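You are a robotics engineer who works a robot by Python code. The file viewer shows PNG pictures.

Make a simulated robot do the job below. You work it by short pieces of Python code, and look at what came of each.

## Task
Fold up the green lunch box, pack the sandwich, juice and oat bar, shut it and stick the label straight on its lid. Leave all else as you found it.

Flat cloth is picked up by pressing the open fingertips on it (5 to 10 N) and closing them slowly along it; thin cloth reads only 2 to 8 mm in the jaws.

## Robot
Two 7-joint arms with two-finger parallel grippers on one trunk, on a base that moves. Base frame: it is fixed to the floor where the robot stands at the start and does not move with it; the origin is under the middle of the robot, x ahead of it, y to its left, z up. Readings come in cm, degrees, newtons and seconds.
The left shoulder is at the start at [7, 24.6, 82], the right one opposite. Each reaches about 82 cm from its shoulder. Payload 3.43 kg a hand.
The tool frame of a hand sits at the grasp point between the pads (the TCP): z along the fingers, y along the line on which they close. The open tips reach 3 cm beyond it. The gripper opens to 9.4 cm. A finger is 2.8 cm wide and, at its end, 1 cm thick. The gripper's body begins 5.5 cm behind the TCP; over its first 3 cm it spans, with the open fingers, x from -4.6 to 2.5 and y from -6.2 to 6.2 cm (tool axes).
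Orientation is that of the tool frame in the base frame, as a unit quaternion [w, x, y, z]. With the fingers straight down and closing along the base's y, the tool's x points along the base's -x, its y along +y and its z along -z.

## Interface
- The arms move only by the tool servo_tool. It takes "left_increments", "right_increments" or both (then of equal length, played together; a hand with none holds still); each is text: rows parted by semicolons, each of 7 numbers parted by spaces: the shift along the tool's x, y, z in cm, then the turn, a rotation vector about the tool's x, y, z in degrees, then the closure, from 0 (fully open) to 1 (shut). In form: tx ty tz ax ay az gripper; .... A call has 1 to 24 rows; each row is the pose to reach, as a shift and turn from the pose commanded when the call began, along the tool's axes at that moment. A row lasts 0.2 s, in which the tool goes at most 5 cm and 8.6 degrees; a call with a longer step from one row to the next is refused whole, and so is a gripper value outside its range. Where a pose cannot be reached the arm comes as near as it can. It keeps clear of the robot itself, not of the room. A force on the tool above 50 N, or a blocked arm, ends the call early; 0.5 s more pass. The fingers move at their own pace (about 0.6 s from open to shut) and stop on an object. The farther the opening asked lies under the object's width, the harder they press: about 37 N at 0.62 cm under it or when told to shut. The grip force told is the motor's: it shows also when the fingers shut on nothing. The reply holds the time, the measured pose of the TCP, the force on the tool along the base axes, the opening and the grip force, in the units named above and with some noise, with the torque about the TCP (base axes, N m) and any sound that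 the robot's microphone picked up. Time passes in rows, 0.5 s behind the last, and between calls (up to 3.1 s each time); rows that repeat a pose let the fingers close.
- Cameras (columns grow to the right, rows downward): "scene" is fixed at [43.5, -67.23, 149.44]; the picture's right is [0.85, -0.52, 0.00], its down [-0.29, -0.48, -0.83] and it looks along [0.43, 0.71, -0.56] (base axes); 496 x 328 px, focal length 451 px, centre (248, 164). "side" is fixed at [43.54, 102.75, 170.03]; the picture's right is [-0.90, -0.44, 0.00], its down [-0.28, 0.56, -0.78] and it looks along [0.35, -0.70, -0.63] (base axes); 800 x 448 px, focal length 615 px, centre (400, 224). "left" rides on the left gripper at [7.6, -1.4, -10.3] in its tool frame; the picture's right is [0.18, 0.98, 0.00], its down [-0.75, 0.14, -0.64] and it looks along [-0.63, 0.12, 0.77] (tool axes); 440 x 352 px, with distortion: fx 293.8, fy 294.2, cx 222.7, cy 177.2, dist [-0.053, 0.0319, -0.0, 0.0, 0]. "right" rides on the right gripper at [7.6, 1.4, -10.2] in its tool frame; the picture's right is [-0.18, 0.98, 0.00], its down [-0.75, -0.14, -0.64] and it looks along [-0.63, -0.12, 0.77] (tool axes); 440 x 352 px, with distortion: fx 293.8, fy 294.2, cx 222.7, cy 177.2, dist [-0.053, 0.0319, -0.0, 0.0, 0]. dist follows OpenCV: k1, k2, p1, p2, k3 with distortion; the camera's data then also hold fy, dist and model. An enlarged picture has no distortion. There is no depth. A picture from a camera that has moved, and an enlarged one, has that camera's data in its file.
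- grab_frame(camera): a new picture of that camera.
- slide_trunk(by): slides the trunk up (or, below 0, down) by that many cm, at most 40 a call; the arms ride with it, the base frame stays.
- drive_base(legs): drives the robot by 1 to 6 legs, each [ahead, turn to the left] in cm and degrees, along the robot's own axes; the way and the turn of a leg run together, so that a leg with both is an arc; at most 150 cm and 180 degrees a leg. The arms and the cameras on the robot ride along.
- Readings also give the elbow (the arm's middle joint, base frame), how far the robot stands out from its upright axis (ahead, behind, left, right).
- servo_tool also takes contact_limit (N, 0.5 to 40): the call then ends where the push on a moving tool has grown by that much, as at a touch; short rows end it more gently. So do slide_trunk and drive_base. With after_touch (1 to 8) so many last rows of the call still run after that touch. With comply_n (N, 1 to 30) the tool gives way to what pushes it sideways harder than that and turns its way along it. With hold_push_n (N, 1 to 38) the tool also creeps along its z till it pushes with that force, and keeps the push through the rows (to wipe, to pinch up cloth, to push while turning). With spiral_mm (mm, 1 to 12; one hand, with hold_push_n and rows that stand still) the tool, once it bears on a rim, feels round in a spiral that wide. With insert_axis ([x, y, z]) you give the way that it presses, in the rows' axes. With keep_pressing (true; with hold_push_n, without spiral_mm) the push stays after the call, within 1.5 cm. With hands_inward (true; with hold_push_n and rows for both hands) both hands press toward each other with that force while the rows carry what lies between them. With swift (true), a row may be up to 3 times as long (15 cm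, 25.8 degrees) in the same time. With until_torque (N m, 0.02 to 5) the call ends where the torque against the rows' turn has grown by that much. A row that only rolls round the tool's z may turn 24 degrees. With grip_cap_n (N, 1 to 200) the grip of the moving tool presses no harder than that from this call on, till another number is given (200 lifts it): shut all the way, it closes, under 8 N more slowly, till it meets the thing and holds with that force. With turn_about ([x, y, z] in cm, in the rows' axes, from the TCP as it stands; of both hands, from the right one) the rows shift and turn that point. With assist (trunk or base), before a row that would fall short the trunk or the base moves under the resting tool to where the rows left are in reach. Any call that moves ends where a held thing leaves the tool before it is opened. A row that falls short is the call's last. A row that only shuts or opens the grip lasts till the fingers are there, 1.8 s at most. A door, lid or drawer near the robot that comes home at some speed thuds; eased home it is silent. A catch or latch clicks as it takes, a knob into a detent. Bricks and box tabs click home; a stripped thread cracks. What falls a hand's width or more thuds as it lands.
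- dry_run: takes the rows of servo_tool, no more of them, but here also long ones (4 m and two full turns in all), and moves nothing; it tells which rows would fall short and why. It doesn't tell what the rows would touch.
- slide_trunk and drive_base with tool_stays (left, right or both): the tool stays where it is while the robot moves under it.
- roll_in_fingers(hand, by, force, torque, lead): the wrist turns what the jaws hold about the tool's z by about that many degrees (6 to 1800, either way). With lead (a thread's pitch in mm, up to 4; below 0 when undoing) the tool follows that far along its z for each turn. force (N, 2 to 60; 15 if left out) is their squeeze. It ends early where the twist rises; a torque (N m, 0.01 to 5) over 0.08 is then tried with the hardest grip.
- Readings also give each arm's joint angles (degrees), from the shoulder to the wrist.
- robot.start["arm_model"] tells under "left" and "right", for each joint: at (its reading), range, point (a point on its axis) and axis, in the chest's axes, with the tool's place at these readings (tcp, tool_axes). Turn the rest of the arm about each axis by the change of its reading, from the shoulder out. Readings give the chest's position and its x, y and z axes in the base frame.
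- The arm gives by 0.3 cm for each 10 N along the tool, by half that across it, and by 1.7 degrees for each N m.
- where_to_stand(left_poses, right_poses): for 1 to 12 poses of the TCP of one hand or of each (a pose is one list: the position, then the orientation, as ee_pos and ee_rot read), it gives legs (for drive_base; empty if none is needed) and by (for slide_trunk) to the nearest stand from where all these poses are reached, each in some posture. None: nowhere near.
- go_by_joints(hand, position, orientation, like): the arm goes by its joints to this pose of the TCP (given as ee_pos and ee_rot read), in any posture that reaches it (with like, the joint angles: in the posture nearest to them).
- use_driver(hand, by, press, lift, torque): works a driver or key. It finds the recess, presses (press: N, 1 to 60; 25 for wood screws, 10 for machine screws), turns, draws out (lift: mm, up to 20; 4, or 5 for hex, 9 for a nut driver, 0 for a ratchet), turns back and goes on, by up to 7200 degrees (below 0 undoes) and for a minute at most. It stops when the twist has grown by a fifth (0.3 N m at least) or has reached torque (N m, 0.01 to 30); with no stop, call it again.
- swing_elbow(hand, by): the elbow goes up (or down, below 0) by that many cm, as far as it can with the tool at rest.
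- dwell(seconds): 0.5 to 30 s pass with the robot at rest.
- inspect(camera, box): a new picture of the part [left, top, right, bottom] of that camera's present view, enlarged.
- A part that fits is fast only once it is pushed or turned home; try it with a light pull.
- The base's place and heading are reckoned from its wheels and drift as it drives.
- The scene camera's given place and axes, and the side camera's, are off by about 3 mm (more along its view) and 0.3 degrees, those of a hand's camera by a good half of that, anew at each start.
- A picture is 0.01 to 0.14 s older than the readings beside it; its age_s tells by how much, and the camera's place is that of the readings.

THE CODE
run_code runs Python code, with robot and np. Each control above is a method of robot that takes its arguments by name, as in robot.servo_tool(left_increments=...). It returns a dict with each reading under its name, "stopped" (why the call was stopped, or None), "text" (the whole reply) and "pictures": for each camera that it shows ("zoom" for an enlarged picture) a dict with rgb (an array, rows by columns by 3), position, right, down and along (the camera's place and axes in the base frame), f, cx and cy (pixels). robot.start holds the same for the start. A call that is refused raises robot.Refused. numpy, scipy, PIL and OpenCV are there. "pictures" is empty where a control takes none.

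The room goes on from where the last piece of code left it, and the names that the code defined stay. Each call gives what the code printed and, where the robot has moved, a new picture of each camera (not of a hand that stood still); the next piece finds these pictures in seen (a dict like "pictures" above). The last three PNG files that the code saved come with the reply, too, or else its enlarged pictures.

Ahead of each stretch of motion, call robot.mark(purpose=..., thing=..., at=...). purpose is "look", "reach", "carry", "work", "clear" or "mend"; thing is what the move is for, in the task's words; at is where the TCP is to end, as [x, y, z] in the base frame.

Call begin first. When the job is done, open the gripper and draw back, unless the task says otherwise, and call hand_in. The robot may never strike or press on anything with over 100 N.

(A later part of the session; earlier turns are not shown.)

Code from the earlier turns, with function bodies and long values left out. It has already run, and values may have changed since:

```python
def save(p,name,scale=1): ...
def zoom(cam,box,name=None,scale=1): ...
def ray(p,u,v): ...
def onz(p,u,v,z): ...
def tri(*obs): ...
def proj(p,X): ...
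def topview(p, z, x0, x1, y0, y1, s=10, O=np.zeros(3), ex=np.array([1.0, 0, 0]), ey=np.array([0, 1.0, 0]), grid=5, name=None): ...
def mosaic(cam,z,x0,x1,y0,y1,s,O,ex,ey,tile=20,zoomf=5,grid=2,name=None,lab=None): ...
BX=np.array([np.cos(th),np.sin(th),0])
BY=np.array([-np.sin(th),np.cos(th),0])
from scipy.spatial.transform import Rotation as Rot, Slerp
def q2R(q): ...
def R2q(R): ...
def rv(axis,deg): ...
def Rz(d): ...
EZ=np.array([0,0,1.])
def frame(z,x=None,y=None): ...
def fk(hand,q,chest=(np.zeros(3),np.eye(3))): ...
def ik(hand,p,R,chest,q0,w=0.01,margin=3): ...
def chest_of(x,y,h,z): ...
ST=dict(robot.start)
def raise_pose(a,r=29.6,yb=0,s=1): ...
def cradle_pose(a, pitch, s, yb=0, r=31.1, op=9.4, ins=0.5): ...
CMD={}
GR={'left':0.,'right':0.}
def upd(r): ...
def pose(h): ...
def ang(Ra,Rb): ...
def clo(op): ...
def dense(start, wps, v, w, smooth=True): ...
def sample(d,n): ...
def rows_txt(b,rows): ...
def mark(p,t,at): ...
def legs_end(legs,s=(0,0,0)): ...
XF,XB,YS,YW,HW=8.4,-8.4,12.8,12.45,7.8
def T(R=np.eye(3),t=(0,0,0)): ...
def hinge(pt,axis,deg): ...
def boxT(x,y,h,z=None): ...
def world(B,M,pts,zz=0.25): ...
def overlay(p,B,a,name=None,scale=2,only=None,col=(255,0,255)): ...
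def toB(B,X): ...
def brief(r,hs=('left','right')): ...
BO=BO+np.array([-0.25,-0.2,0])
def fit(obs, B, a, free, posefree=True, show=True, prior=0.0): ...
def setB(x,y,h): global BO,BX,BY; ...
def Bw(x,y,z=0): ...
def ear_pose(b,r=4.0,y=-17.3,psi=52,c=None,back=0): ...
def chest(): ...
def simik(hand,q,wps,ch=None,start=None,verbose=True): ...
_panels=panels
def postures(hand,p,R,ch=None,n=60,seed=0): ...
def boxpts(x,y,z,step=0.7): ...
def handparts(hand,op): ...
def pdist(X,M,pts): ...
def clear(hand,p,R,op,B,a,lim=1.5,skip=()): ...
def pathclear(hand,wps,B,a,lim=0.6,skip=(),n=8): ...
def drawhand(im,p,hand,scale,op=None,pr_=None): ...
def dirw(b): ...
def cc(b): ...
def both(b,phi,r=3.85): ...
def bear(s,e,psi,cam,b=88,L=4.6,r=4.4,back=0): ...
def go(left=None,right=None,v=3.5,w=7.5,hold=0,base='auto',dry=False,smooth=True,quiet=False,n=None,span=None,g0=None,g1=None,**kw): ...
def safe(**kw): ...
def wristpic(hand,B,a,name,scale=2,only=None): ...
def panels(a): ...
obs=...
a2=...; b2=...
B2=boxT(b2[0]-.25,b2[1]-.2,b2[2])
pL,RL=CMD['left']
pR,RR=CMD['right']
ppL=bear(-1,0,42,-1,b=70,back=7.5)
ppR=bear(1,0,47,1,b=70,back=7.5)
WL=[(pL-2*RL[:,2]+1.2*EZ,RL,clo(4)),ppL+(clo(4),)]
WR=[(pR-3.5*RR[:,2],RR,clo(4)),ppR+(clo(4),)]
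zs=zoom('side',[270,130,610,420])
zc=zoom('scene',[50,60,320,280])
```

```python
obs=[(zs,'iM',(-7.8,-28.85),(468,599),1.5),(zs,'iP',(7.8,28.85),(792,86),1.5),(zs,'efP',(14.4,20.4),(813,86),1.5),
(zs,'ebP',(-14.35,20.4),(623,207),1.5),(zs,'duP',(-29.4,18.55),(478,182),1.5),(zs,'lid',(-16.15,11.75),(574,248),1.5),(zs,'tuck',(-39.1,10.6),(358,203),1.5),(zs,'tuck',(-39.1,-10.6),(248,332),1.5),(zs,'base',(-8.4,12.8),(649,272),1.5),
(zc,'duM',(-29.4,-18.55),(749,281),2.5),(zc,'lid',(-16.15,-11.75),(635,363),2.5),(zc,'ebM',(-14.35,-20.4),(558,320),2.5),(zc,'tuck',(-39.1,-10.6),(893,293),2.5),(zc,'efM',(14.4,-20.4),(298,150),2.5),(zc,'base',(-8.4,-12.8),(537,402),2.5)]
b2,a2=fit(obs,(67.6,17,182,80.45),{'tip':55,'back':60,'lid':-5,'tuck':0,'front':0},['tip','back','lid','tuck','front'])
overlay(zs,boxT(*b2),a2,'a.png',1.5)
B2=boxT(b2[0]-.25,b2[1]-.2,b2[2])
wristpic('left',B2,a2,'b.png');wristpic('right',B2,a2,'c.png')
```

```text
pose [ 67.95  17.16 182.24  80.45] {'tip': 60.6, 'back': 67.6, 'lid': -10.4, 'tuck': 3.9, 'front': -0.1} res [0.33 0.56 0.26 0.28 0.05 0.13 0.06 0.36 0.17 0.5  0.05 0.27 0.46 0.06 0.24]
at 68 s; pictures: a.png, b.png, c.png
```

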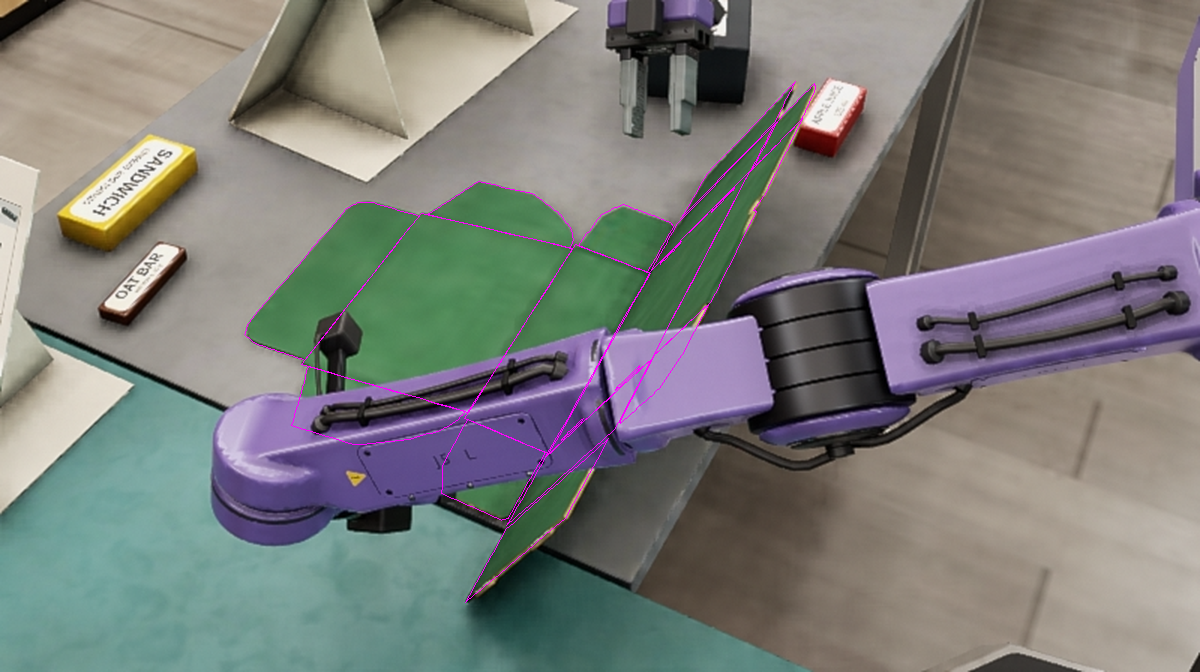

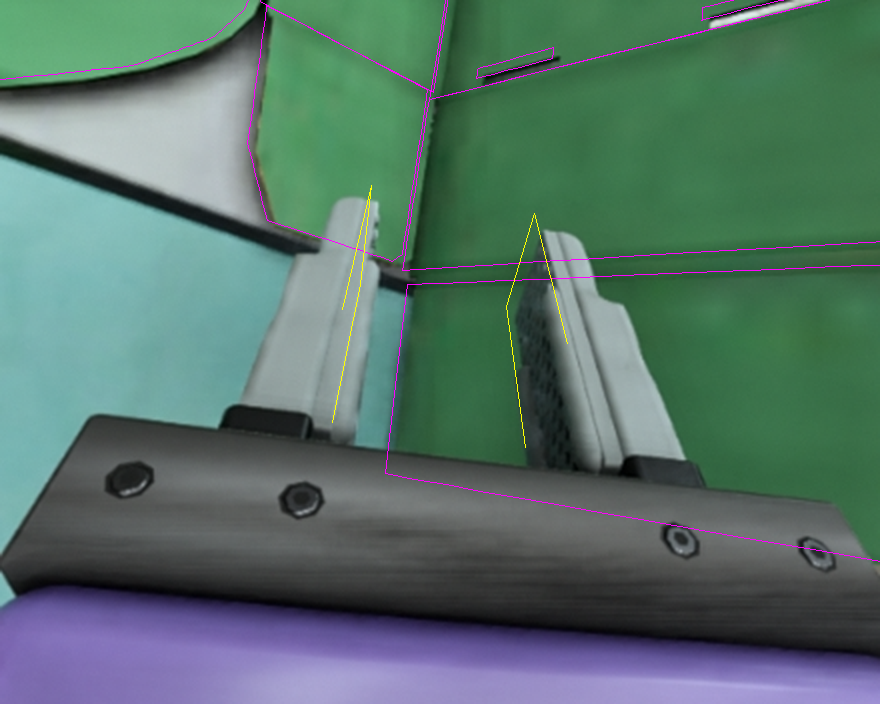

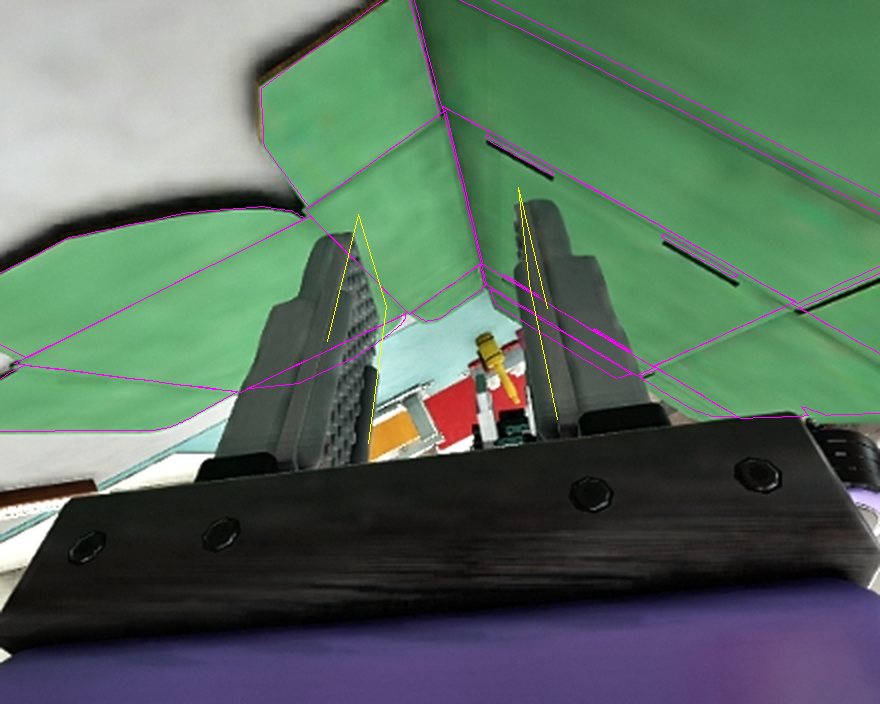

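```python
setB(b2[0]-.25,b2[1]-.2,b2[2]);HB=b2[2]
Bk=Bw(XB,0,0.12)
def dirf(w): return np.cos(np.radians(w))*BX+np.sin(np.radians(w))*EZ
def Fc(t,dx=0): return Bk+16.8*dirf(t)+dx*BX
def fear(s,w,e,F,cam,psi=90,L=5.0,r=3.4,back=0):
    u=dirf(w);n=dirf(w+90);er=np.radians(e);ps=np.radians(psi)
    d=s*BY*np.cos(er)+n*np.sin(er)
    tip=F+s*YW*BY+u*r+d*L
    z=-np.cos(ps)*d-np.sin(ps)*u;x=(np.sin(ps)*d-np.cos(ps)*u)*cam
    return tip-z*(3+back),frame(z,x=x)
LOW=[(60.6,60.6),(52,60),(42,61),(30,63),(18,68),(8,75),(0,85),(0,100),(0,115),(0,128),(0,140)]
for hand,s,cam in(('right',1,1),('left',-1,-1),('left',-1,1)):
    print(hand,cam)
    p0,R0_=pose(hand);g=fear(s,60.6,0,Fc(60.6),cam);pp=fear(s,60.6,0,Fc(60.6),cam,back=6)
    mid=[(np.array([74,p0[1],104.]),frame(R0_[:,2]+g[1][:,2],x=(R0_[:,0]+g[1][:,0]) if (hand,cam)!=('left',1) else BX))]
    q=simik(hand,ST[hand+'_joint angles'],mid+[pp,g],verbose=False);print('  grasp',q.round())
    q=simik(hand,q,[fear(s,w,0,Fc(t),cam) for t,w in LOW[1:]])
    q=simik(hand,q,[fear(s,w,0,Fc(0),cam) for w in (115,88)],verbose=False)
    q=simik(hand,q,[fear(s,88,e,Fc(0),cam) for e in (35,70,105,138)])
    Bm=boxT(BO[0],BO[1],HB)
    print(clear(hand,*fear(s,140,0,Fc(0),cam),0.6,Bm,{'back':70,'lid':-8,'front':140},skip=('efP','efM')))
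    print(clear(hand,*fear(s,88,138,Fc(0),cam),0.6,Bm,{'back':70,'lid':-8,'front':88},skip=('efP','efM')))
```

```text
right 1
  grasp [  78.   48.   89.  136.  -97. -109.   37.]
    [  78.   48.   89.  137.  -97. -110.   38.] [ 55. -35. 118.]
    [  70.   47.   80.  141. -108. -109.   45.] [ 55. -34. 115.]
    [  66.   46.   81.  128. -100.  -96.   30.] [ 54. -34. 113.]
    [ 67.  42.  85. 113. -76. -96.  15.] [ 56. -32. 113.]
    [  68.   35.   86.   95.  -53. -105.    5.] [ 57. -29. 113.]
    [  67.   25.   83.   71.  -30. -120.   -0.] [ 58. -24. 111.]
    [  66.   21.   82.   64.  -23. -125.   -1.] [ 59. -22. 111.]
   worst 0.0 margin 2
    [ 67.  45.  82. 122. -91. -94.  22.] [ 55. -33. 113.]
    [ 68.  42.  83. 118. -89. -94.  -8.] [ 56. -32. 113.]
    [ 68.  39.  84. 113. -87. -94. -38.] [ 57. -30. 113.]
    [ 68.  34.  85. 109. -87. -96. -64.] [ 57. -28. 113.]
    [ 68.  30.  85. 107. -86. -97. -90.] [ 58. -26. 112.]
    [  67.   27.   85.  107.  -86.  -98. -112.] [ 58. -25. 112.]
   worst 0.0 margin 22
[('f-', 'table', 1.3), ('f-', 'sP', 1.0), ('wrist', 'duP', 0.0)]
[('f-', 'front', 0.6)]
left -1
  grasp [157.  -4.   1. 139. -21.  15. 104.]
    [157.  -5.   1. 140. -21.  16. 104.] [ 42.  31. 148.]
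    [144. -10.  -0. 144. -22.  33.  99.] [ 47.  29. 144.]
    [131.  -4.   0. 131. -20.  10. 105.] [ 52.  32. 139.]
    [126.   5.   4. 114. -13. -25. 111.] [ 53.  37. 137.]
    [116.   7.   8.  95.  -0. -58. 115.] [ 55.  38. 132.]
    [100.   5.  11.  70.  14. -92. 124.] [ 56.  37. 125.]
    [  95.    5.   11.   62.   19. -102.  128.] [ 57.  37. 122.]
   worst 2.01 margin 0
    [129.  -0.   2. 124. -19.  -4. 108.] [ 52.  34. 139.]
    [128.   2.   4. 120. -32.  -9.  94.] [ 52.  35. 138.]
    [127.   5.   8. 116. -43. -15.  80.] [ 52.  37. 137.]
    [125.   7.  13. 115. -53. -20.  65.] [ 53.  37. 137.]
    [123.   9.  19. 114. -61. -26.  48.] [ 53.  38. 136.]
    [122.  10.  22. 116. -68. -29.  33.] [ 53.  39. 135.]
   worst 0.0 margin 20
[('f-', 'table', 1.3), ('f-', 'sM', 1.0), ('wrist', 'duM', 0.0)]
[('f-', 'front', 0.6)]
left 1
  grasp [ 140.   62.   26.  139. -105.  -62.    6.]
    [ 140.   63.   26.  140. -106.  -62.    7.] [ 37.  58. 132.]
    [ 130.   66.   20.  144. -122.  -64.   16.] [ 37.  59. 129.]
    [ 118.   51.   25.  131. -104.  -52.    4.] [ 44.  55. 129.]
    [113.  42.  31. 114. -64. -58. -22.] [ 48.  52. 129.]
    [103.  35.  37.  95. -36. -78. -34.] [ 51.  49. 126.]
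    [  92.   24.   39.   70.  -11. -103.  -36.] [ 54.  45. 121.]
    [  88.   20.   39.   62.   -4. -112.  -35.] [ 55.  43. 119.]
   worst 1.85 margin 0
    [118.  44.  25. 124. -88. -49.  -8.] [ 46.  53. 130.]
    [116.  42.  29. 120. -83. -50. -39.] [ 47.  53. 130.]
    [113.  40.  33. 116. -80. -52. -67.] [ 48.  52. 129.]
    [110.  38.  37. 115. -79. -54. -92.] [ 50.  50. 128.]
    [ 108.   35.   40.  114.  -80.  -56. -116.] [ 51.  49. 128.]
    [ 106.   34.   42.  116.  -82.  -57. -136.] [ 51.  49. 127.]
   worst 0.0 margin 20
[('f+', 'table', 1.3), ('f+', 'sM', 1.0), ('wrist', 'duM', 0.0)]
[('f+', 'front', 0.6)]
at 68 s; pictures: none, as the robot has not moved
```

```python
PF=72
B2=boxT(BO[0],BO[1],HB)
LOW=[(60.6,60.6,0),(53,63,0),(44,68,-0.3),(33,74,-1.3),(22,80,-2.6),(10,86,-3.6),(0,93,-4),(0,105,-4),(0,118,-4),(0,130,-4),(0,140,-4)]
APP={}
for hand,s in(('right',1),('left',-1)):
    p0,R0_=pose(hand);g=fear(s,60.6,0,Fc(60.6),1,PF);pp=fear(s,60.6,0,Fc(60.6),1,PF,L=7.5,back=3.5)
    if hand=='left':
        m1=frame(0.7*R0_[:,2]+0.3*g[1][:,2],x=BX+0.8*BY);m2=frame(0.3*R0_[:,2]+0.7*g[1][:,2],x=BX-0.9*BY)
        W=[(np.array([75.5,43.5,98.5]),m1,clo(4)),(np.array([69,42,105.5]),m2,clo(4)),pp+(clo(4),),g+(clo(4),)]
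    else:
        sl=Slerp([0,1],Rot.from_matrix([R0_,g[1]]))
        W=[(np.array([76,-8,99.]),sl(.3).as_matrix(),clo(4)),(np.array([69,-6.5,105.]),sl(.7).as_matrix(),clo(4)),pp+(clo(4),),g+(clo(4),)]
    APP[hand]=W;print(hand,g[0]);pathclear(hand,W,B2,a2,lim=1.2,n=24)
    q=simik(hand,ST[hand+'_joint angles'],W)
    q=simik(hand,q,[fear(s,w,0,Fc(t,dx),1,PF) for t,w,dx in LOW[1:]])
    q=simik(hand,q,[fear(s,w,0,Fc(0,-4),1,PF) for w in (115,88)],verbose=False)
    q=simik(hand,q,[fear(s,88,e,Fc(0,-4),1,PF) for e in (35,70,105,138)])
go(left=APP['left'],right=APP['right'],dry=True)
```

```text
right [ 65.5   -1.52 100.2 ]
    [ 61.  40. 109.  63. -33. -96. -38.] [ 55. -31. 112.]
    [ 63.  56. 110.  91. -45. -85. -31.] [ 52. -38. 115.]
    [ 66.  67. 111. 113. -58. -79. -21.] [ 48. -41. 118.]
    [ 68.  73. 111. 132. -75. -76.  -9.] [ 46. -43. 119.]
    [  64.   76.  107.  144. -100.  -77.    5.] [ 44. -43. 119.]
    [  62.   64.  103.  141. -109.  -81.   11.] [ 49. -40. 116.]
   worst 2.42 margin 0
    [  62.   64.  103.  141. -109.  -81.   12.] [ 49. -40. 116.]
    [  58.   62.  100.  136. -100.  -79.    8.] [ 49. -40. 115.]
    [ 55.  54.  97. 117. -88. -76.  -4.] [ 51. -37. 112.]
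    [ 58.  47.  97. 101. -65. -86. -10.] [ 53. -34. 111.]
    [  60.   38.   96.   82.  -44. -100.  -12.] [ 56. -30. 111.]
    [  61.   26.   93.   58.  -23. -119.  -10.] [ 57. -25. 109.]
    [  61.   25.   92.   56.  -22. -120.   -9.] [ 58. -24. 109.]
   worst 0.0 margin 2
    [ 55.  55.  96. 119. -93. -74.  -4.] [ 50. -37. 112.]
    [ 58.  47.  97. 107. -77. -83. -36.] [ 53. -34. 111.]
    [ 62.  37.  97.  94. -68. -95. -60.] [ 56. -30. 111.]
    [  64.   27.   96.   85.  -64. -107.  -80.] [ 58. -25. 111.]
    [  65.   17.   94.   79.  -64. -116.  -99.] [ 59. -20. 111.]
    [  64.   12.   92.   80.  -67. -122. -114.] [ 59. -18. 110.]
   worst 0.0 margin 25
left [ 64.07  35.21 100.2 ]
    [  78.   24.   41.   17.   43. -120.  116.] [ 53.  45. 115.]
    [102.  40.  35.  56.  19. -90.  64.] [ 49.  51. 125.]
    [116.  54.  37.  78.  -3. -75.  29.] [ 43.  56. 128.]
    [132.  70.  38. 102. -32. -67.   6.] [ 35.  60. 129.]
    [139.  89.  39. 122. -59. -69. -15.] [ 28.  61. 123.]
    [137.  95.  33. 137. -88. -62. -35.] [ 26.  61. 120.]
    [136.  86.  30. 136. -94. -53. -30.] [ 29.  61. 123.]
   worst 0.01 margin 6
    [136.  87.  30. 136. -94. -53. -30.] [ 29.  61. 123.]
    [130.  77.  28. 131. -82. -51. -33.] [ 33.  61. 126.]
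    [110.  57.  34. 112. -61. -46. -46.] [ 42.  57. 126.]
    [102.  47.  41.  95. -35. -65. -50.] [ 47.  54. 125.]
    [ 93.  36.  43.  74. -14. -88. -48.] [ 51.  50. 122.]
    [  81.   22.   44.   45.    9. -118.  -39.] [ 54.  44. 116.]
    [  80.   21.   45.   43.   11. -121.  -38.] [ 54.  43. 115.]
   worst 0.0 margin 7
    [112.  57.  32. 113. -66. -42. -46.] [ 42.  57. 126.]
    [104.  50.  42. 102. -51. -56. -75.] [ 46.  55. 125.]
    [ 99.  42.  48.  93. -46. -69. -96.] [ 49.  52. 124.]
    [  96.   33.   52.   88.  -47.  -78. -112.] [ 52.  48. 123.]
    [  95.   27.   54.   88.  -51.  -84. -128.] [ 54.  46. 123.]
    [  94.   24.   55.   93.  -58.  -87. -140.] [ 54.  44. 123.]
   worst 0.0 margin 31
dry 32 left hand would fall short: row 20, 21, 22 (row 20: joint 7 at its end (1 is at the shoulder); short by 0.3 cm and 34.0 degrees; another posture of the arm reaches the last pose; with assist the robot looks for a place from which the rows are in reach)
right hand would fall short: row 20, 21 (row 20: joint 4 at its end (1 is at the shoulder); short by 1.3 cm and 5.0 degrees; another posture of the arm reaches the last pose; with assist the robot looks for a place from which the rows are in reach)
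at 68 s; pictures: scene, side
```

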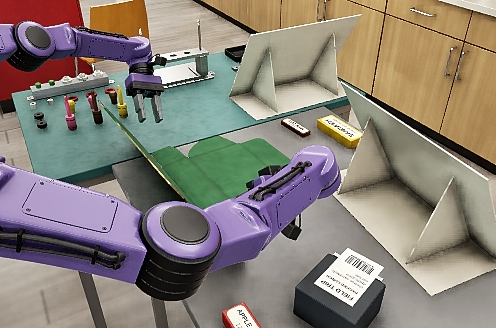

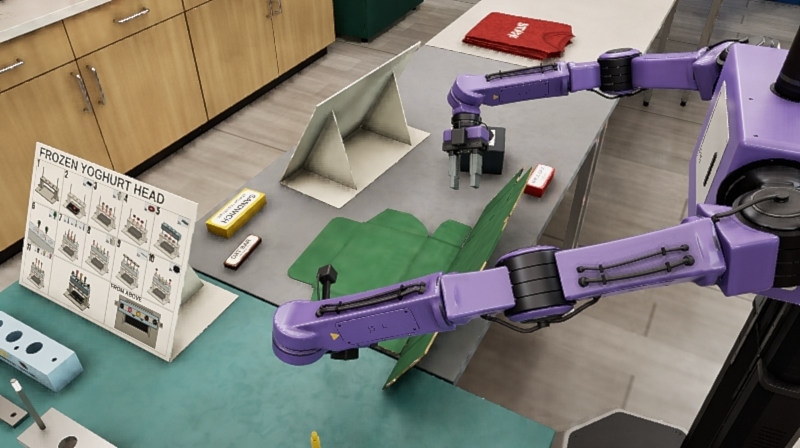

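```python
def drywp(**W):
    r=robot.dry_run(**{h+'_increments':rows_txt(CMD.get(h,pose(h)),[(w[0],w[1],GR[h]) for w in x]) for h,x in W.items()});return r['text']
def fgrasp(s,cam,w0,psi,**k):
    # hand pitched to w0 about the grasp point on the ear
    F=Fc(60.6)+5.4*(dirf(60.6)-dirf(w0));return fear(s,w0,0,F,cam,psi,**k)
LOW=[(53,74,0),(44,77,-0.3),(33,80,-1.3),(22,84,-2.6),(10,88,-3.6),(0,95,-4),(0,118,-4),(0,140,-4)]
def rest(s,cam,psi): return [fear(s,w,0,Fc(t,dx),cam,psi) for t,w,dx in LOW]+[fear(s,88,0,Fc(0,-4),cam,psi)]+[fear(s,88,e,Fc(0,-4),cam,psi) for e in (45,90,138)]
for hand,s,cam in(('right',1,1),('left',-1,1),('left',-1,-1)):
    p0,R0_=pose(hand);g=fgrasp(s,cam,72,PF);pp=fgrasp(s,cam,72,PF,L=7.5,back=3.0)
    sl=Slerp([0,1],Rot.from_matrix([R0_,g[1]]));m1,m2=sl(.3).as_matrix(),sl(.7).as_matrix()
    if (hand,cam)==('left',1):
        m1=frame(0.7*R0_[:,2]+0.3*g[1][:,2],x=BX+0.8*BY);m2=frame(0.3*R0_[:,2]+0.7*g[1][:,2],x=BX-0.9*BY)
    P1,P2=([75.5,43.5,98.5],[69.5,41.5,104.5]) if hand=='left' else ([76,-8,99.],[70,-6,104.5])
    W=[(np.array(P1),m1,clo(4)),(np.array(P2),m2,clo(4)),pp+(clo(4),),g+(clo(4),)]
    APP[hand,cam]=W;print(hand,cam);pathclear(hand,W,B2,a2,lim=1.0,n=24)
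    print(drywp(**{hand:W+rest(s,cam,PF)}))
```

```text
right 1
every row is in reach
left 1
left hand would fall short: row 3, 4, 5, 6, 7, 8, 9, 10, 11, 13, 14, 15, 16 (row 3: joint 7 at its end (1 is at the shoulder); short by 0.6 cm and 22.0 degrees; another posture of the arm reaches the last pose; with assist the robot looks for a place from which the rows are in reach)
left -1
every row is in reach
at 68 s; pictures: scene, side
```

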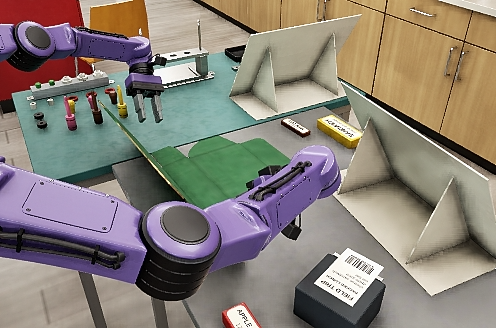

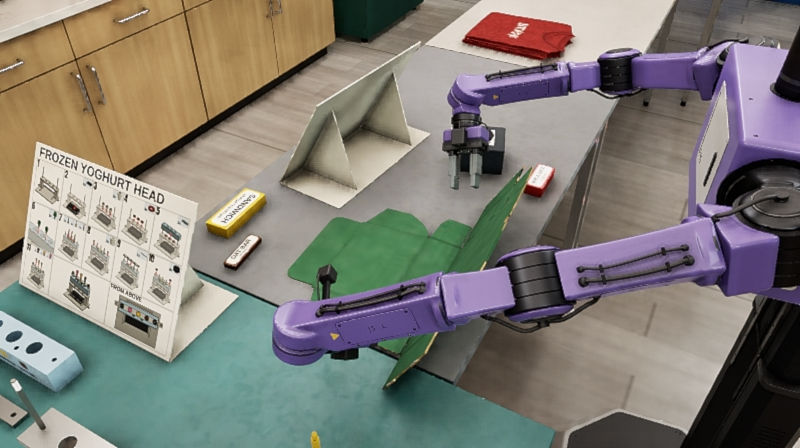

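```python
def rows_txt(b,rows):
    out=[];prev=np.zeros(3)
    for p,R,g in rows:
        t=b[1].T@(p-b[0]);a=np.degrees(Rot.from_matrix(b[1].T@R).as_rotvec());n=np.linalg.norm(a)
        if n>90:
            a2_=a*(n-360)/n
            if np.linalg.norm(a2_-prev)<np.linalg.norm(a-prev): a=a2_
        prev=a
        out.append('%.3f %.3f %.3f %.3f %.3f %.3f %.4f'%(*t,*a,min(1,max(0,g))))
    return '; '.join(out)
print(rows_txt(CMD['left'],APP['left',1]))
print(drywp(left=APP['left',1]+rest(-1,1,PF)))
```

```text
3.690 5.337 -5.106 5.348 -12.284 71.655 0.5745; 7.476 13.112 -6.215 -9.313 -38.915 140.910 0.5745; 6.517 18.631 -1.870 -49.999 -55.262 186.536 0.5745; 7.137 16.904 2.194 -49.999 -55.262 186.536 0.5745
every row is in reach
at 68 s; pictures: scene, side
```

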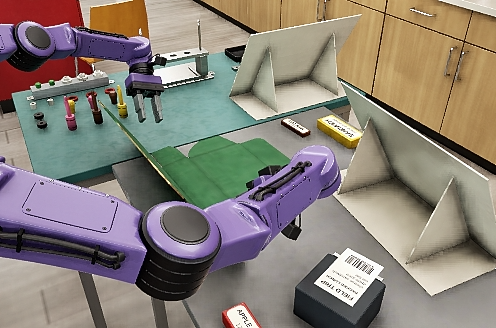

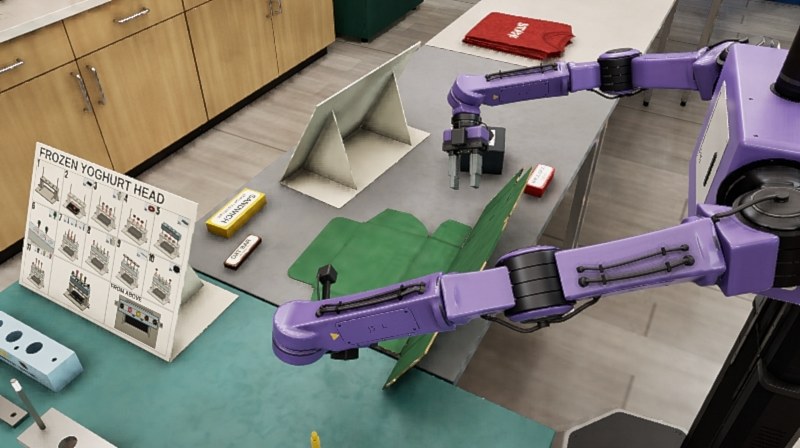

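```python
mark('reach','green lunch box front ears',APP['left',1][-1][0])
r=safe(left=APP['left',1][:3],right=APP['right',1][:3],w=8.4,span={'right':(0.2,1)})
pl=wristpic('left',B2,a2,'a.png');pr=wristpic('right',B2,a2,'b.png')
zs=zoom('side',[330,130,640,420]);overlay(zs,boxT(*b2),a2,'c.png',1.5)
```

```text
dry 26 every row is in reach
  left p [ 63.14  38.7  103.13] F [ 0.3  0.7 -0.6] M [0.03 0.01 0.01] op 3.97 gf 0.1 q [134.  89.  42. 130. -68. -72. -36.]
  right p [ 65.03  -5.07 102.81] F [-0.1  1.  -0.3] M [0.   0.02 0.03] op 3.96 gf 0.1 q [ 68.  70. 108. 139. -84. -84.   3.]
  t 74.7 stopped None []
  err left [-0.07  0.09  0.14] 0.3 rows 26
  err right [ 0.12 -0.1  -0.18] 0.3 rows 26
at 75 s; pictures: scene, right, left, side, a.png, b.png, c.png
```

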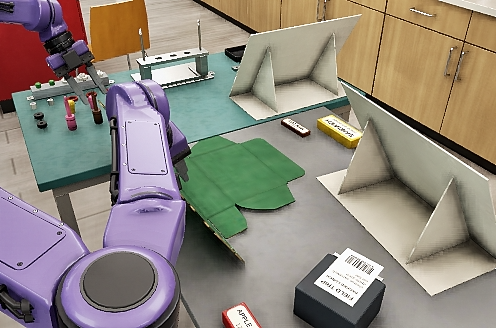

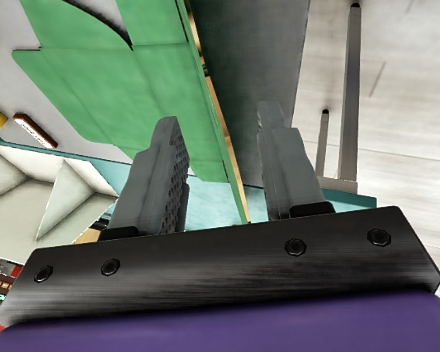

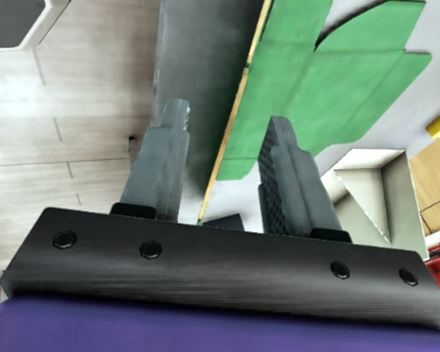

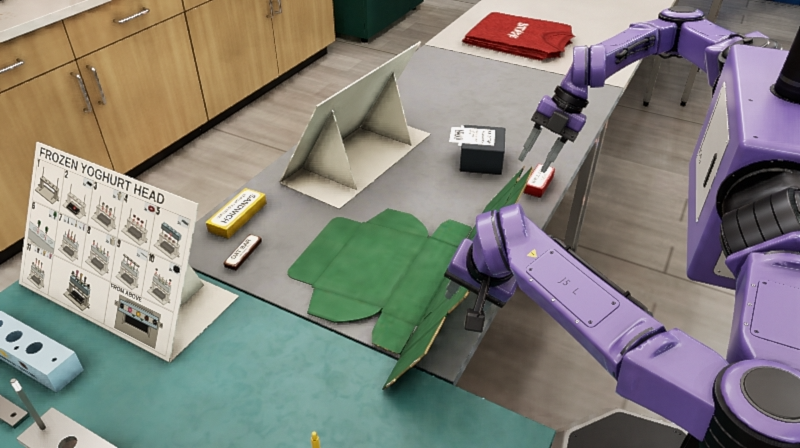

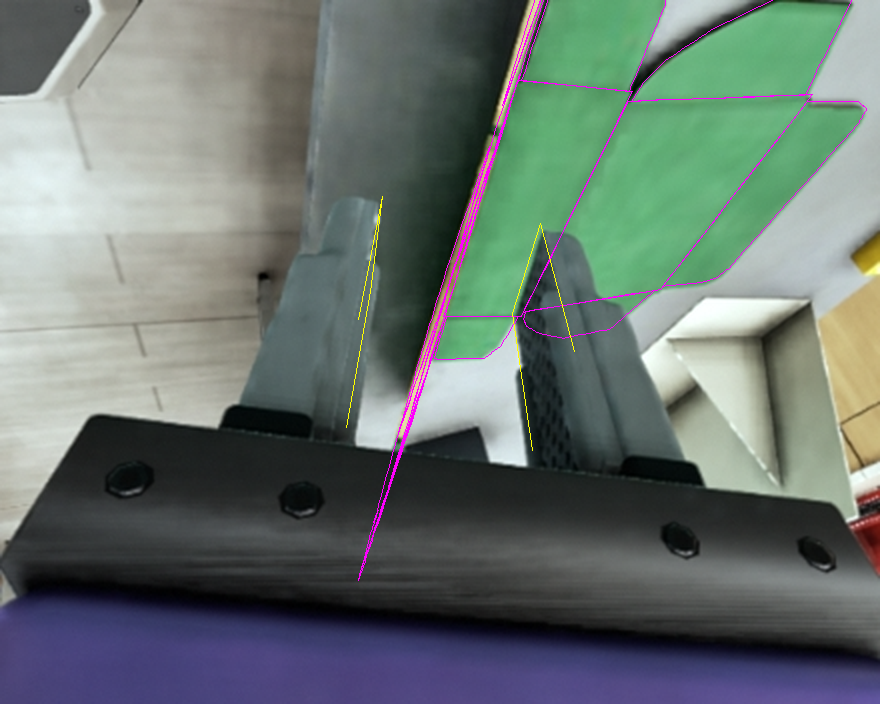

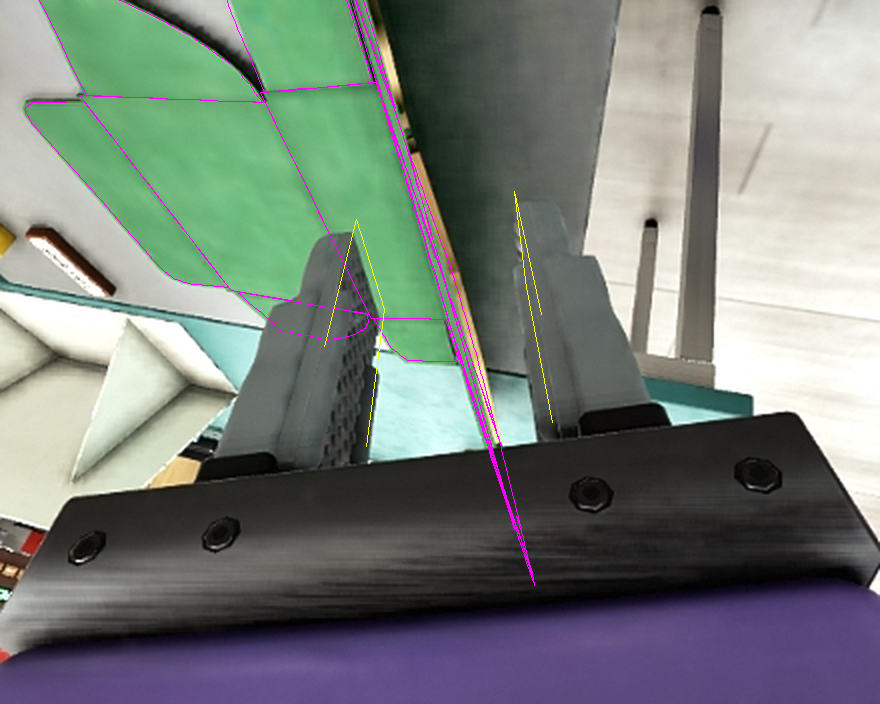

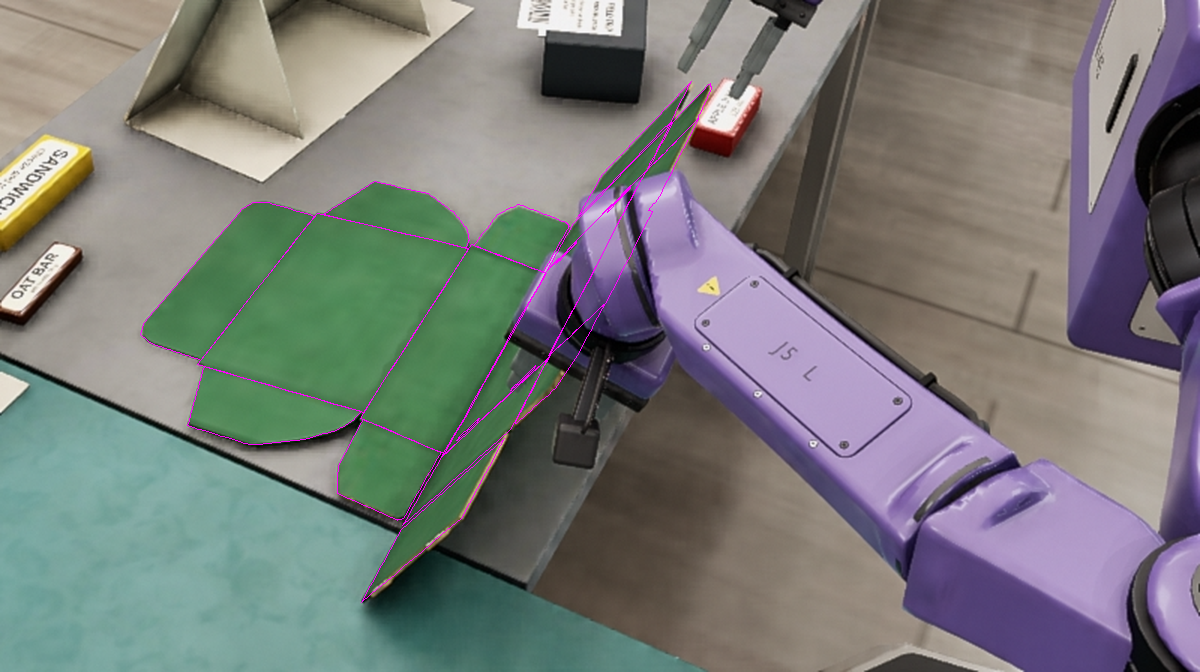

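```python
r=safe(left=APP['left',1][3:],right=APP['right',1][3:],v=1.6,g1={'left':1,'right':1},hold=1)
Bk=Bw(XB,0,0.25)
LOW=[(56,73,0),(50,75,0),(44,77,0),(35,79,-0.2),(25,83,-1.3),(14,87,-2.8),(5,91,-3.7),(0,96,-4)]
def f2(w,e,F,el=None): return fear(-1,w,e if el is None else el,F,1,PF)+(1,),fear(1,w,e,F,1,PF)+(1,)
seq=[f2(w,0,Fc(t,dx)) for t,w,dx in LOW]
if r and not r['stopped'] and min(ST['left_opening'],ST['right_opening'])>0.2:
    mark('work','green lunch box front wall',seq[-1][0][0])
    r=safe(left=[s[0] for s in seq],right=[s[1] for s in seq],v=1.5,w=4,hold=3)
```

```text
dry 5 every row is in reach
  left p [ 64.08  35.35 100.43] F [1.2 1.  1. ] M [ 0.06 -0.09  0.15] op 0.64 gf 36.9 q [130.  78.  39. 130. -75. -60. -32.]
  right p [ 65.69  -1.6  100.29] F [ 0.3 -1.1 -0.6] M [ 0.06 -0.22  0.04] op 0.65 gf 36.8 q [ 67.  62. 103. 135. -91. -84.   8.]
  t 77.0 stopped None ['left_mean force: [0.7, 0.42, 1.7]', 'right_mean force: [-0.5, -0.32, 0.6]']
  err left [-0.14  0.13  0.16] 0.2 rows 6
  err right [ 0.03 -0.09  0.02] 0.3 rows 6
dry 12 every row is in reach
  left p [63.08 35.23 86.59] F [0.2 1.2 0.6] M [-0.19 -0.06 -0.02] op 0.64 gf 37.2 q [105.  57.  41. 107. -54. -54. -46.]
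  right p [64.64 -1.59 86.29] F [0.2 0.1 0.3] M [ 0.07 -0.13  0.03] op 0.65 gf 37.0 q [ 56.  52.  97. 112. -80. -78.  -7.]
  t 80.0 stopped None ['left_mean force: [-0.23, -0.14, 0.88]', 'right_mean force: [0.01, -0.52, 0.32]']
  err left [-0.16  0.05  0.12] 0.5 rows 15
  err right [-0.03 -0.04 -0.18] 0.2 rows 15
at 80 s; pictures: scene, right, left, side
```

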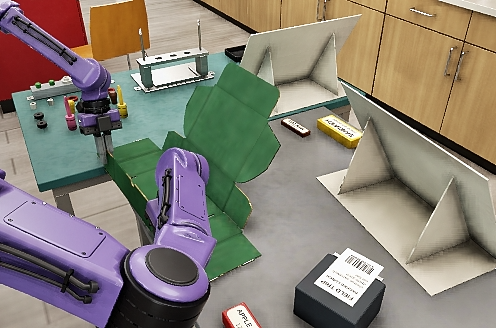

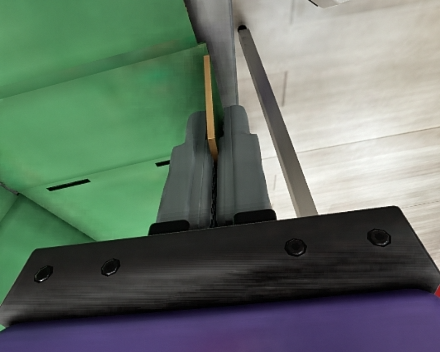

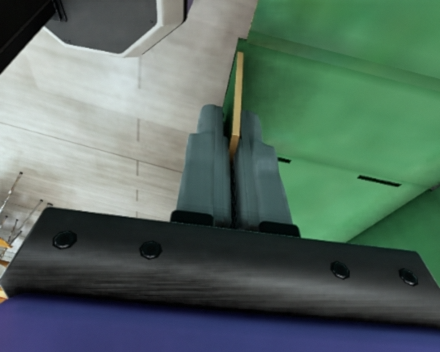

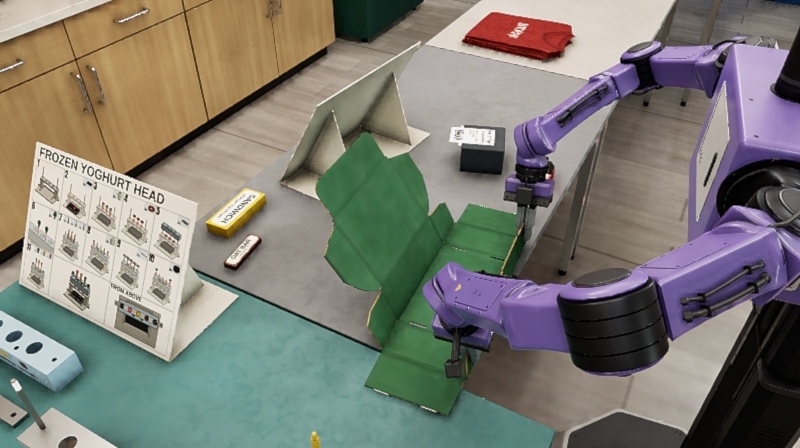

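```python
F0=Fc(0,-4)
seq=[f2(w,0,F0) for w in (105,115,125,135,143)]
for h,i in(('left',0),('right',1)): print(clear(h,*seq[-1][i][:2],0.65,boxT(*Bw(-4,0)[:2],HB),{'back':70,'lid':-8,'front':140},lim=0.8,skip=('efP','efM')))
r=safe(left=[s[0] for s in seq],right=[s[1] for s in seq],v=1.5,w=5.5,hold=3)
zs=zoom('side',[300,120,640,420]);bb=(b2[0]+4.0,b2[1]+0.16,b2[2],80.45)
overlay(zs,boxT(*bb),{'back':70,'lid':-8,'front':138},'a.png',1.5)
wristpic('right',boxT(*Bw(-4,0)[:2],HB),{'back':70,'lid':-8,'front':138},'b.png')
if r and not r['stopped']:
    seq=[f2(w,0,F0) for w in (125,105,88)]
    r=safe(left=[s[0] for s in seq],right=[s[1] for s in seq],v=2,w=7,hold=4)
```

```text
[('f+', 'sM', 0.7)]
[('f-', 'sP', 0.7)]
dry 10 every row is in reach
  left p [67.5  35.36 84.38] F [-2.4 -0.6 10.7] M [-0.13 -0.5   0.23] op 0.66 gf 36.5 q [  77.   18.   46.   36.   16. -128.  -34.]
  right p [68.93 -1.41 84.21] F [-1.2  1.6  8. ] M [-0.06 -0.59 -0.07] op 0.68 gf 37.2 q [  62.   23.   91.   52.  -18. -123.   -9.]
  t 82.7 stopped None ['left_mean force: [-1.72, -0.27, 10.45]', 'right_mean force: [-2.25, 1.02, 6.88]']
  err left [-0.08  0.01  0.37] 1.3 rows 13
  err right [-0.08 -0.03  0.2 ] 1.2 rows 13
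dry 9 every row is in reach
  left p [62.37 35.21 86.48] F [ 1.2 -4.7  0.7] M [0.55 0.08 0.02] op 0.66 gf 37.3 q [111.  59.  34. 114. -68. -44. -42.]
  right p [63.88 -1.62 86.39] F [-0.4  5.7  0.2] M [-0.12  0.    0.  ] op 0.64 gf 37.0 q [ 55.  55.  96. 119. -92. -74.  -3.]
  t 85.4 stopped None ['left_mean force: [0.64, -5.56, -0.14]', 'right_mean force: [-0.22, 5.21, 0.77]']
  err left [ 0.    0.07 -0.02] 0.7 rows 13
  err right [ 0.08 -0.04 -0.11] 0.6 rows 13
at 85 s; pictures: scene, right, left, side, a.png, b.png
```

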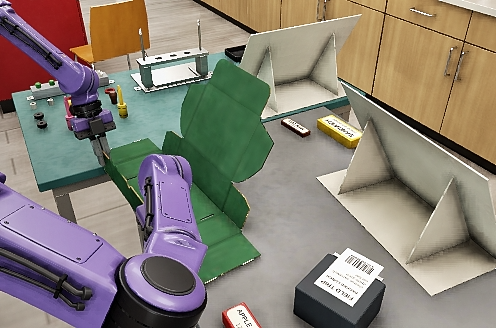

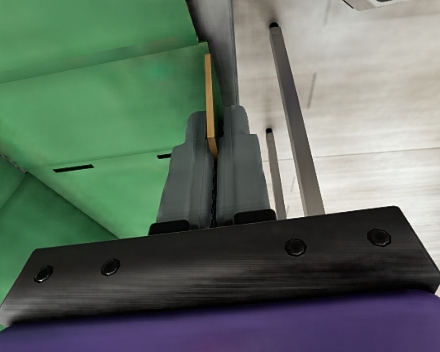

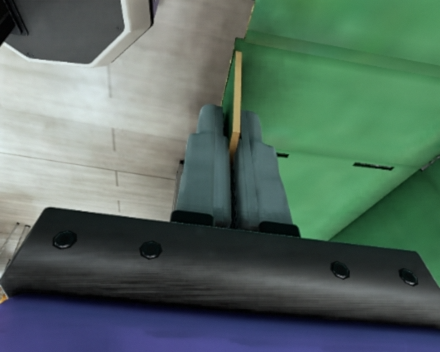

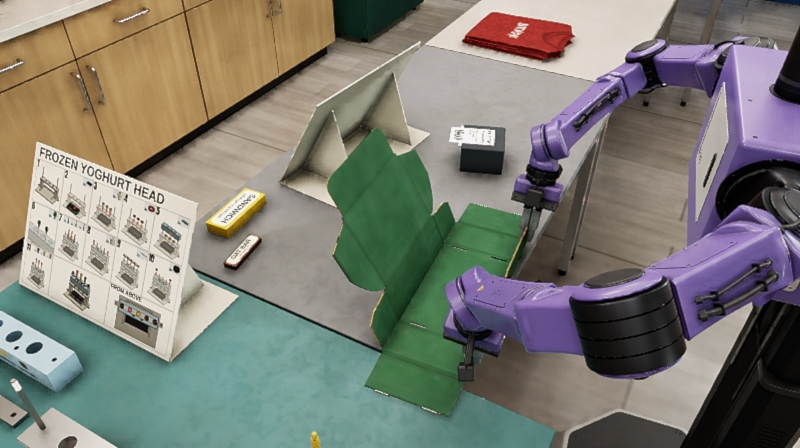

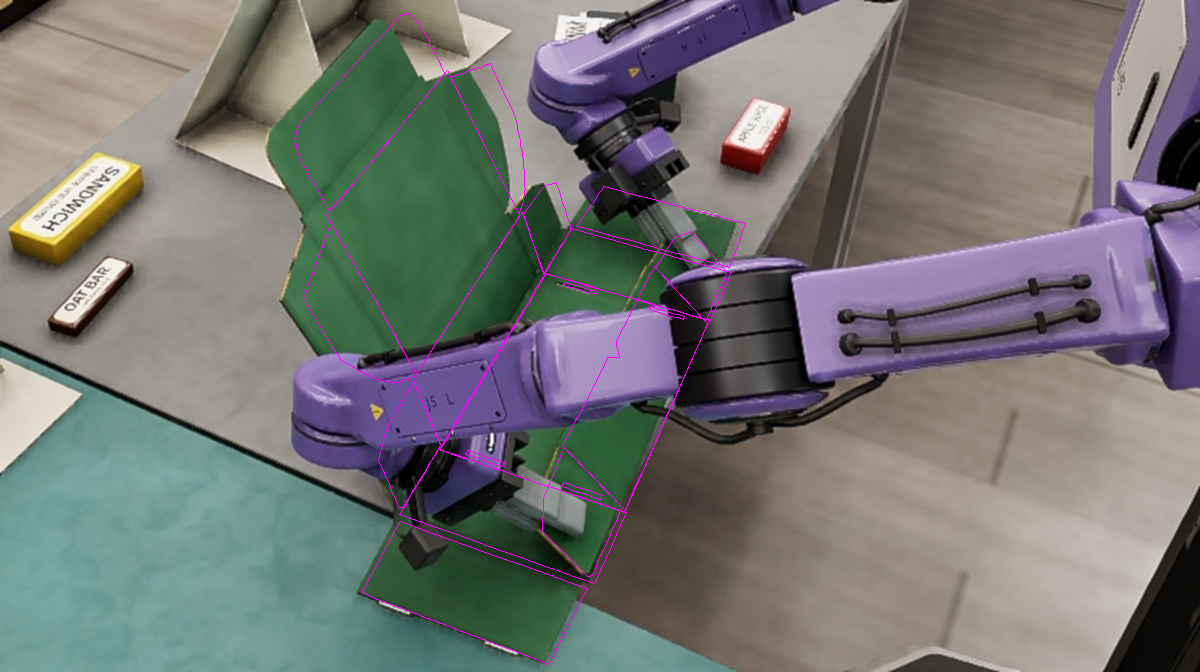

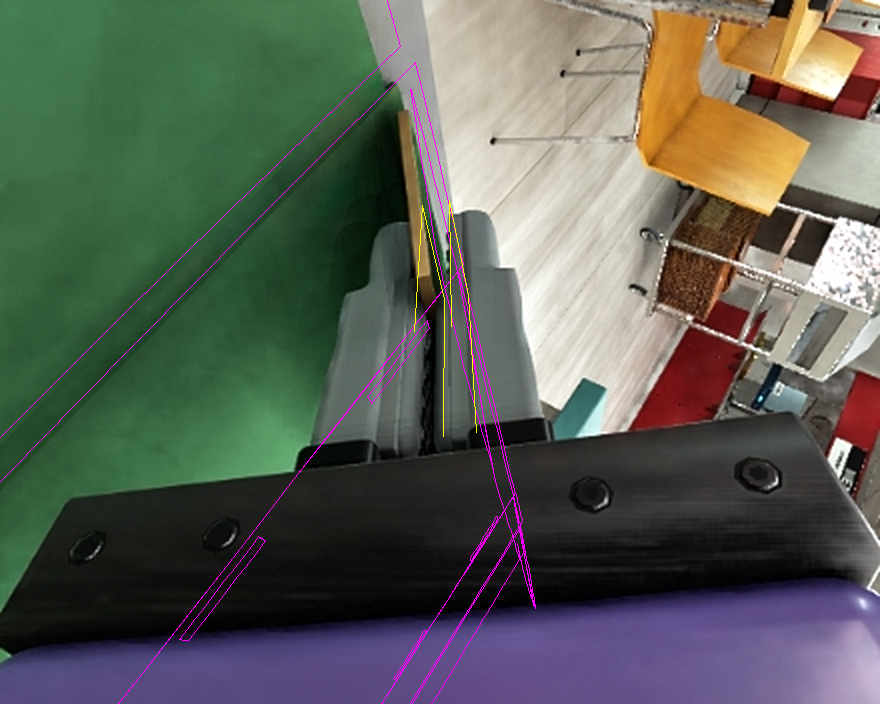

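```python
from scipy.spatial import cKDTree
def hh(l,r,opl=0.65,opr=0.65):
    A=np.vstack(list(handparts('left',opl).values()))@l[1].T+l[0];Bq=np.vstack(list(handparts('right',opr).values()))@r[1].T+r[0]
    return round(float(cKDTree(A).query(Bq)[0].min()),1)
def gorows(L=None,R=None,hold=0,dry=True,quiet=False,**kw):
    # explicit, synchronous rows (lists of (p,R,g))
    W={h:x+[x[-1]]*hold for h,x in(('left',L),('right',R)) if x is not None}
    B={h:(CMD[h] if h in CMD and np.linalg.norm(CMD[h][0]-pose(h)[0])<1.0 else pose(h)) for h in W};N=len(next(iter(W.values())))
    if dry:
        idx=np.unique(np.linspace(0,N-1,min(N,24)).round().astype(int))
        t=robot.dry_run(**{h+'_increments':rows_txt(B[h],[W[h][i] for i in idx]) for h in W})['text']
        if 'every row is in reach' not in t: print('NOT RUN',t);return None
    k=int(np.ceil(N/24));edges=np.linspace(0,N,k+1).round().astype(int)
    for a,b_ in zip(edges[:-1],edges[1:]):
        r=upd(robot.servo_tool(**{h+'_increments':rows_txt(B[h],W[h][a:b_]) for h in W},**kw))
        bad=r['stopped'] or 'out of reach' in r['text']
        for h in W:
            GR[h]=W[h][b_-1][2]
            if bad: CMD.pop(h,None)
            else: B[h]=CMD[h]=W[h][b_-1][:2]
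        if bad:
            import re
            m=re.search(r'row (\d+)',r['stopped'] or '')
            if m:
                for h in W: GR[h]=W[h][min(a+int(m.group(1))-1,N-1)][2]
            break
    if not quiet or bad:
        brief(r)
        for h in W: print('  err',h,pose(h)[0]-W[h][-1][0],round(ang(pose(h)[1],W[h][-1][1]),1),'rows',N)
    return r
def ease(a,b,n):
    w=np.ones(n);w[0]=w[-1]=.5;return a+(b-a)*np.cumsum(w)/w.sum()
def fe(s,e,w=87): return fear(s,w,e,F0+0.1*EZ,1,PF,L=4.92)+(1,)
eR=ease(0,140,19);eL=ease(0,86,19)
eR2=np.r_[ease(140,86,8),[86]*8];eL2=np.r_[ease(86,140,8),ease(140,86,8)]
print([hh(fe(-1,l),fe(1,r_)) for l,r_ in zip(eL[-5:],eR[-5:])],[hh(fe(-1,l),fe(1,r_)) for l,r_ in zip(eL2,eR2)])
Bm=boxT(*Bw(-4,0)[:2],HB)
for e in (60,90,120,140): print(clear('right',*fe(1,e)[:2],0.65,Bm,{'back':72,'lid':-6,'front':87},lim=1,skip=('efP','efM')))
```

```text
[11.2, 9.7, 8.7, 6.6, 5.2] [5.7, 5.7, 5.4, 5.2, 5.3, 5.7, 5.7, 5.2, 6.2, 7.8, 8.4, 9.4, 10.5, 11.8, 12.9, 13.3]
[]
[]
[]
[('f-', 'front', 1.0)]
at 85 s; pictures: none, as the robot has not moved
```

```python
mark('work','green lunch box front ears',fe(1,86)[0])
r=gorows([fe(-1,e) for e in eL],[fe(1,e) for e in eR])
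zs=zoom('side',[300,120,640,420]);save(zs,'a.png',1.5)
if r and not r['stopped'] and max(np.linalg.norm(r['left_force']),np.linalg.norm(r['right_force']))<22:
    r=gorows([fe(-1,e) for e in eL2],[fe(1,e) for e in eR2],hold=3)
```

```text
left p [68.12 29.73 86.93] F [ 1.   0.6 -0.4] M [ 0.04 -0.02  0.03] op 0.66 gf 37.3 q [  96.   34.   52.   90.  -48.  -78. -112.]
  right p [67.12  8.75 86.57] F [ 0.1 -0.4 -0.2] M [-0.05  0.01 -0.05] op 0.64 gf 37.0 q [  65.   12.   92.   81.  -67. -122. -114.]
  t 89.9 stopped None []
  err left [-0.17 -0.12  0.03] 0.2 rows 19
  err right [ 0.08 -0.21 -0.22] 0.4 rows 19
  left p [68.1  29.71 86.98] F [0.2 0.  0.9] M [-0.01 -0.02 -0.02] op 0.66 gf 37.7 q [  96.   34.   54.   90.  -48.  -79. -111.]
  right p [69.25  4.11 86.86] F [ 0.2 -0.2 -0.5] M [0.02 0.02 0.06] op 0.64 gf 36.8 q [  64.   27.   95.   86.  -64. -107.  -80.]
  t 93.7 stopped None ['left_mean force: [0.11, 0.19, 0.8]', 'right_mean force: [-0.34, -0.51, -0.12]']
  err left [-0.19 -0.14  0.08] 0.2 rows 19
  err right [-0.05 -0.05 -0.04] 0.2 rows 19
at 94 s; pictures: scene, right, left, side, a.png
```

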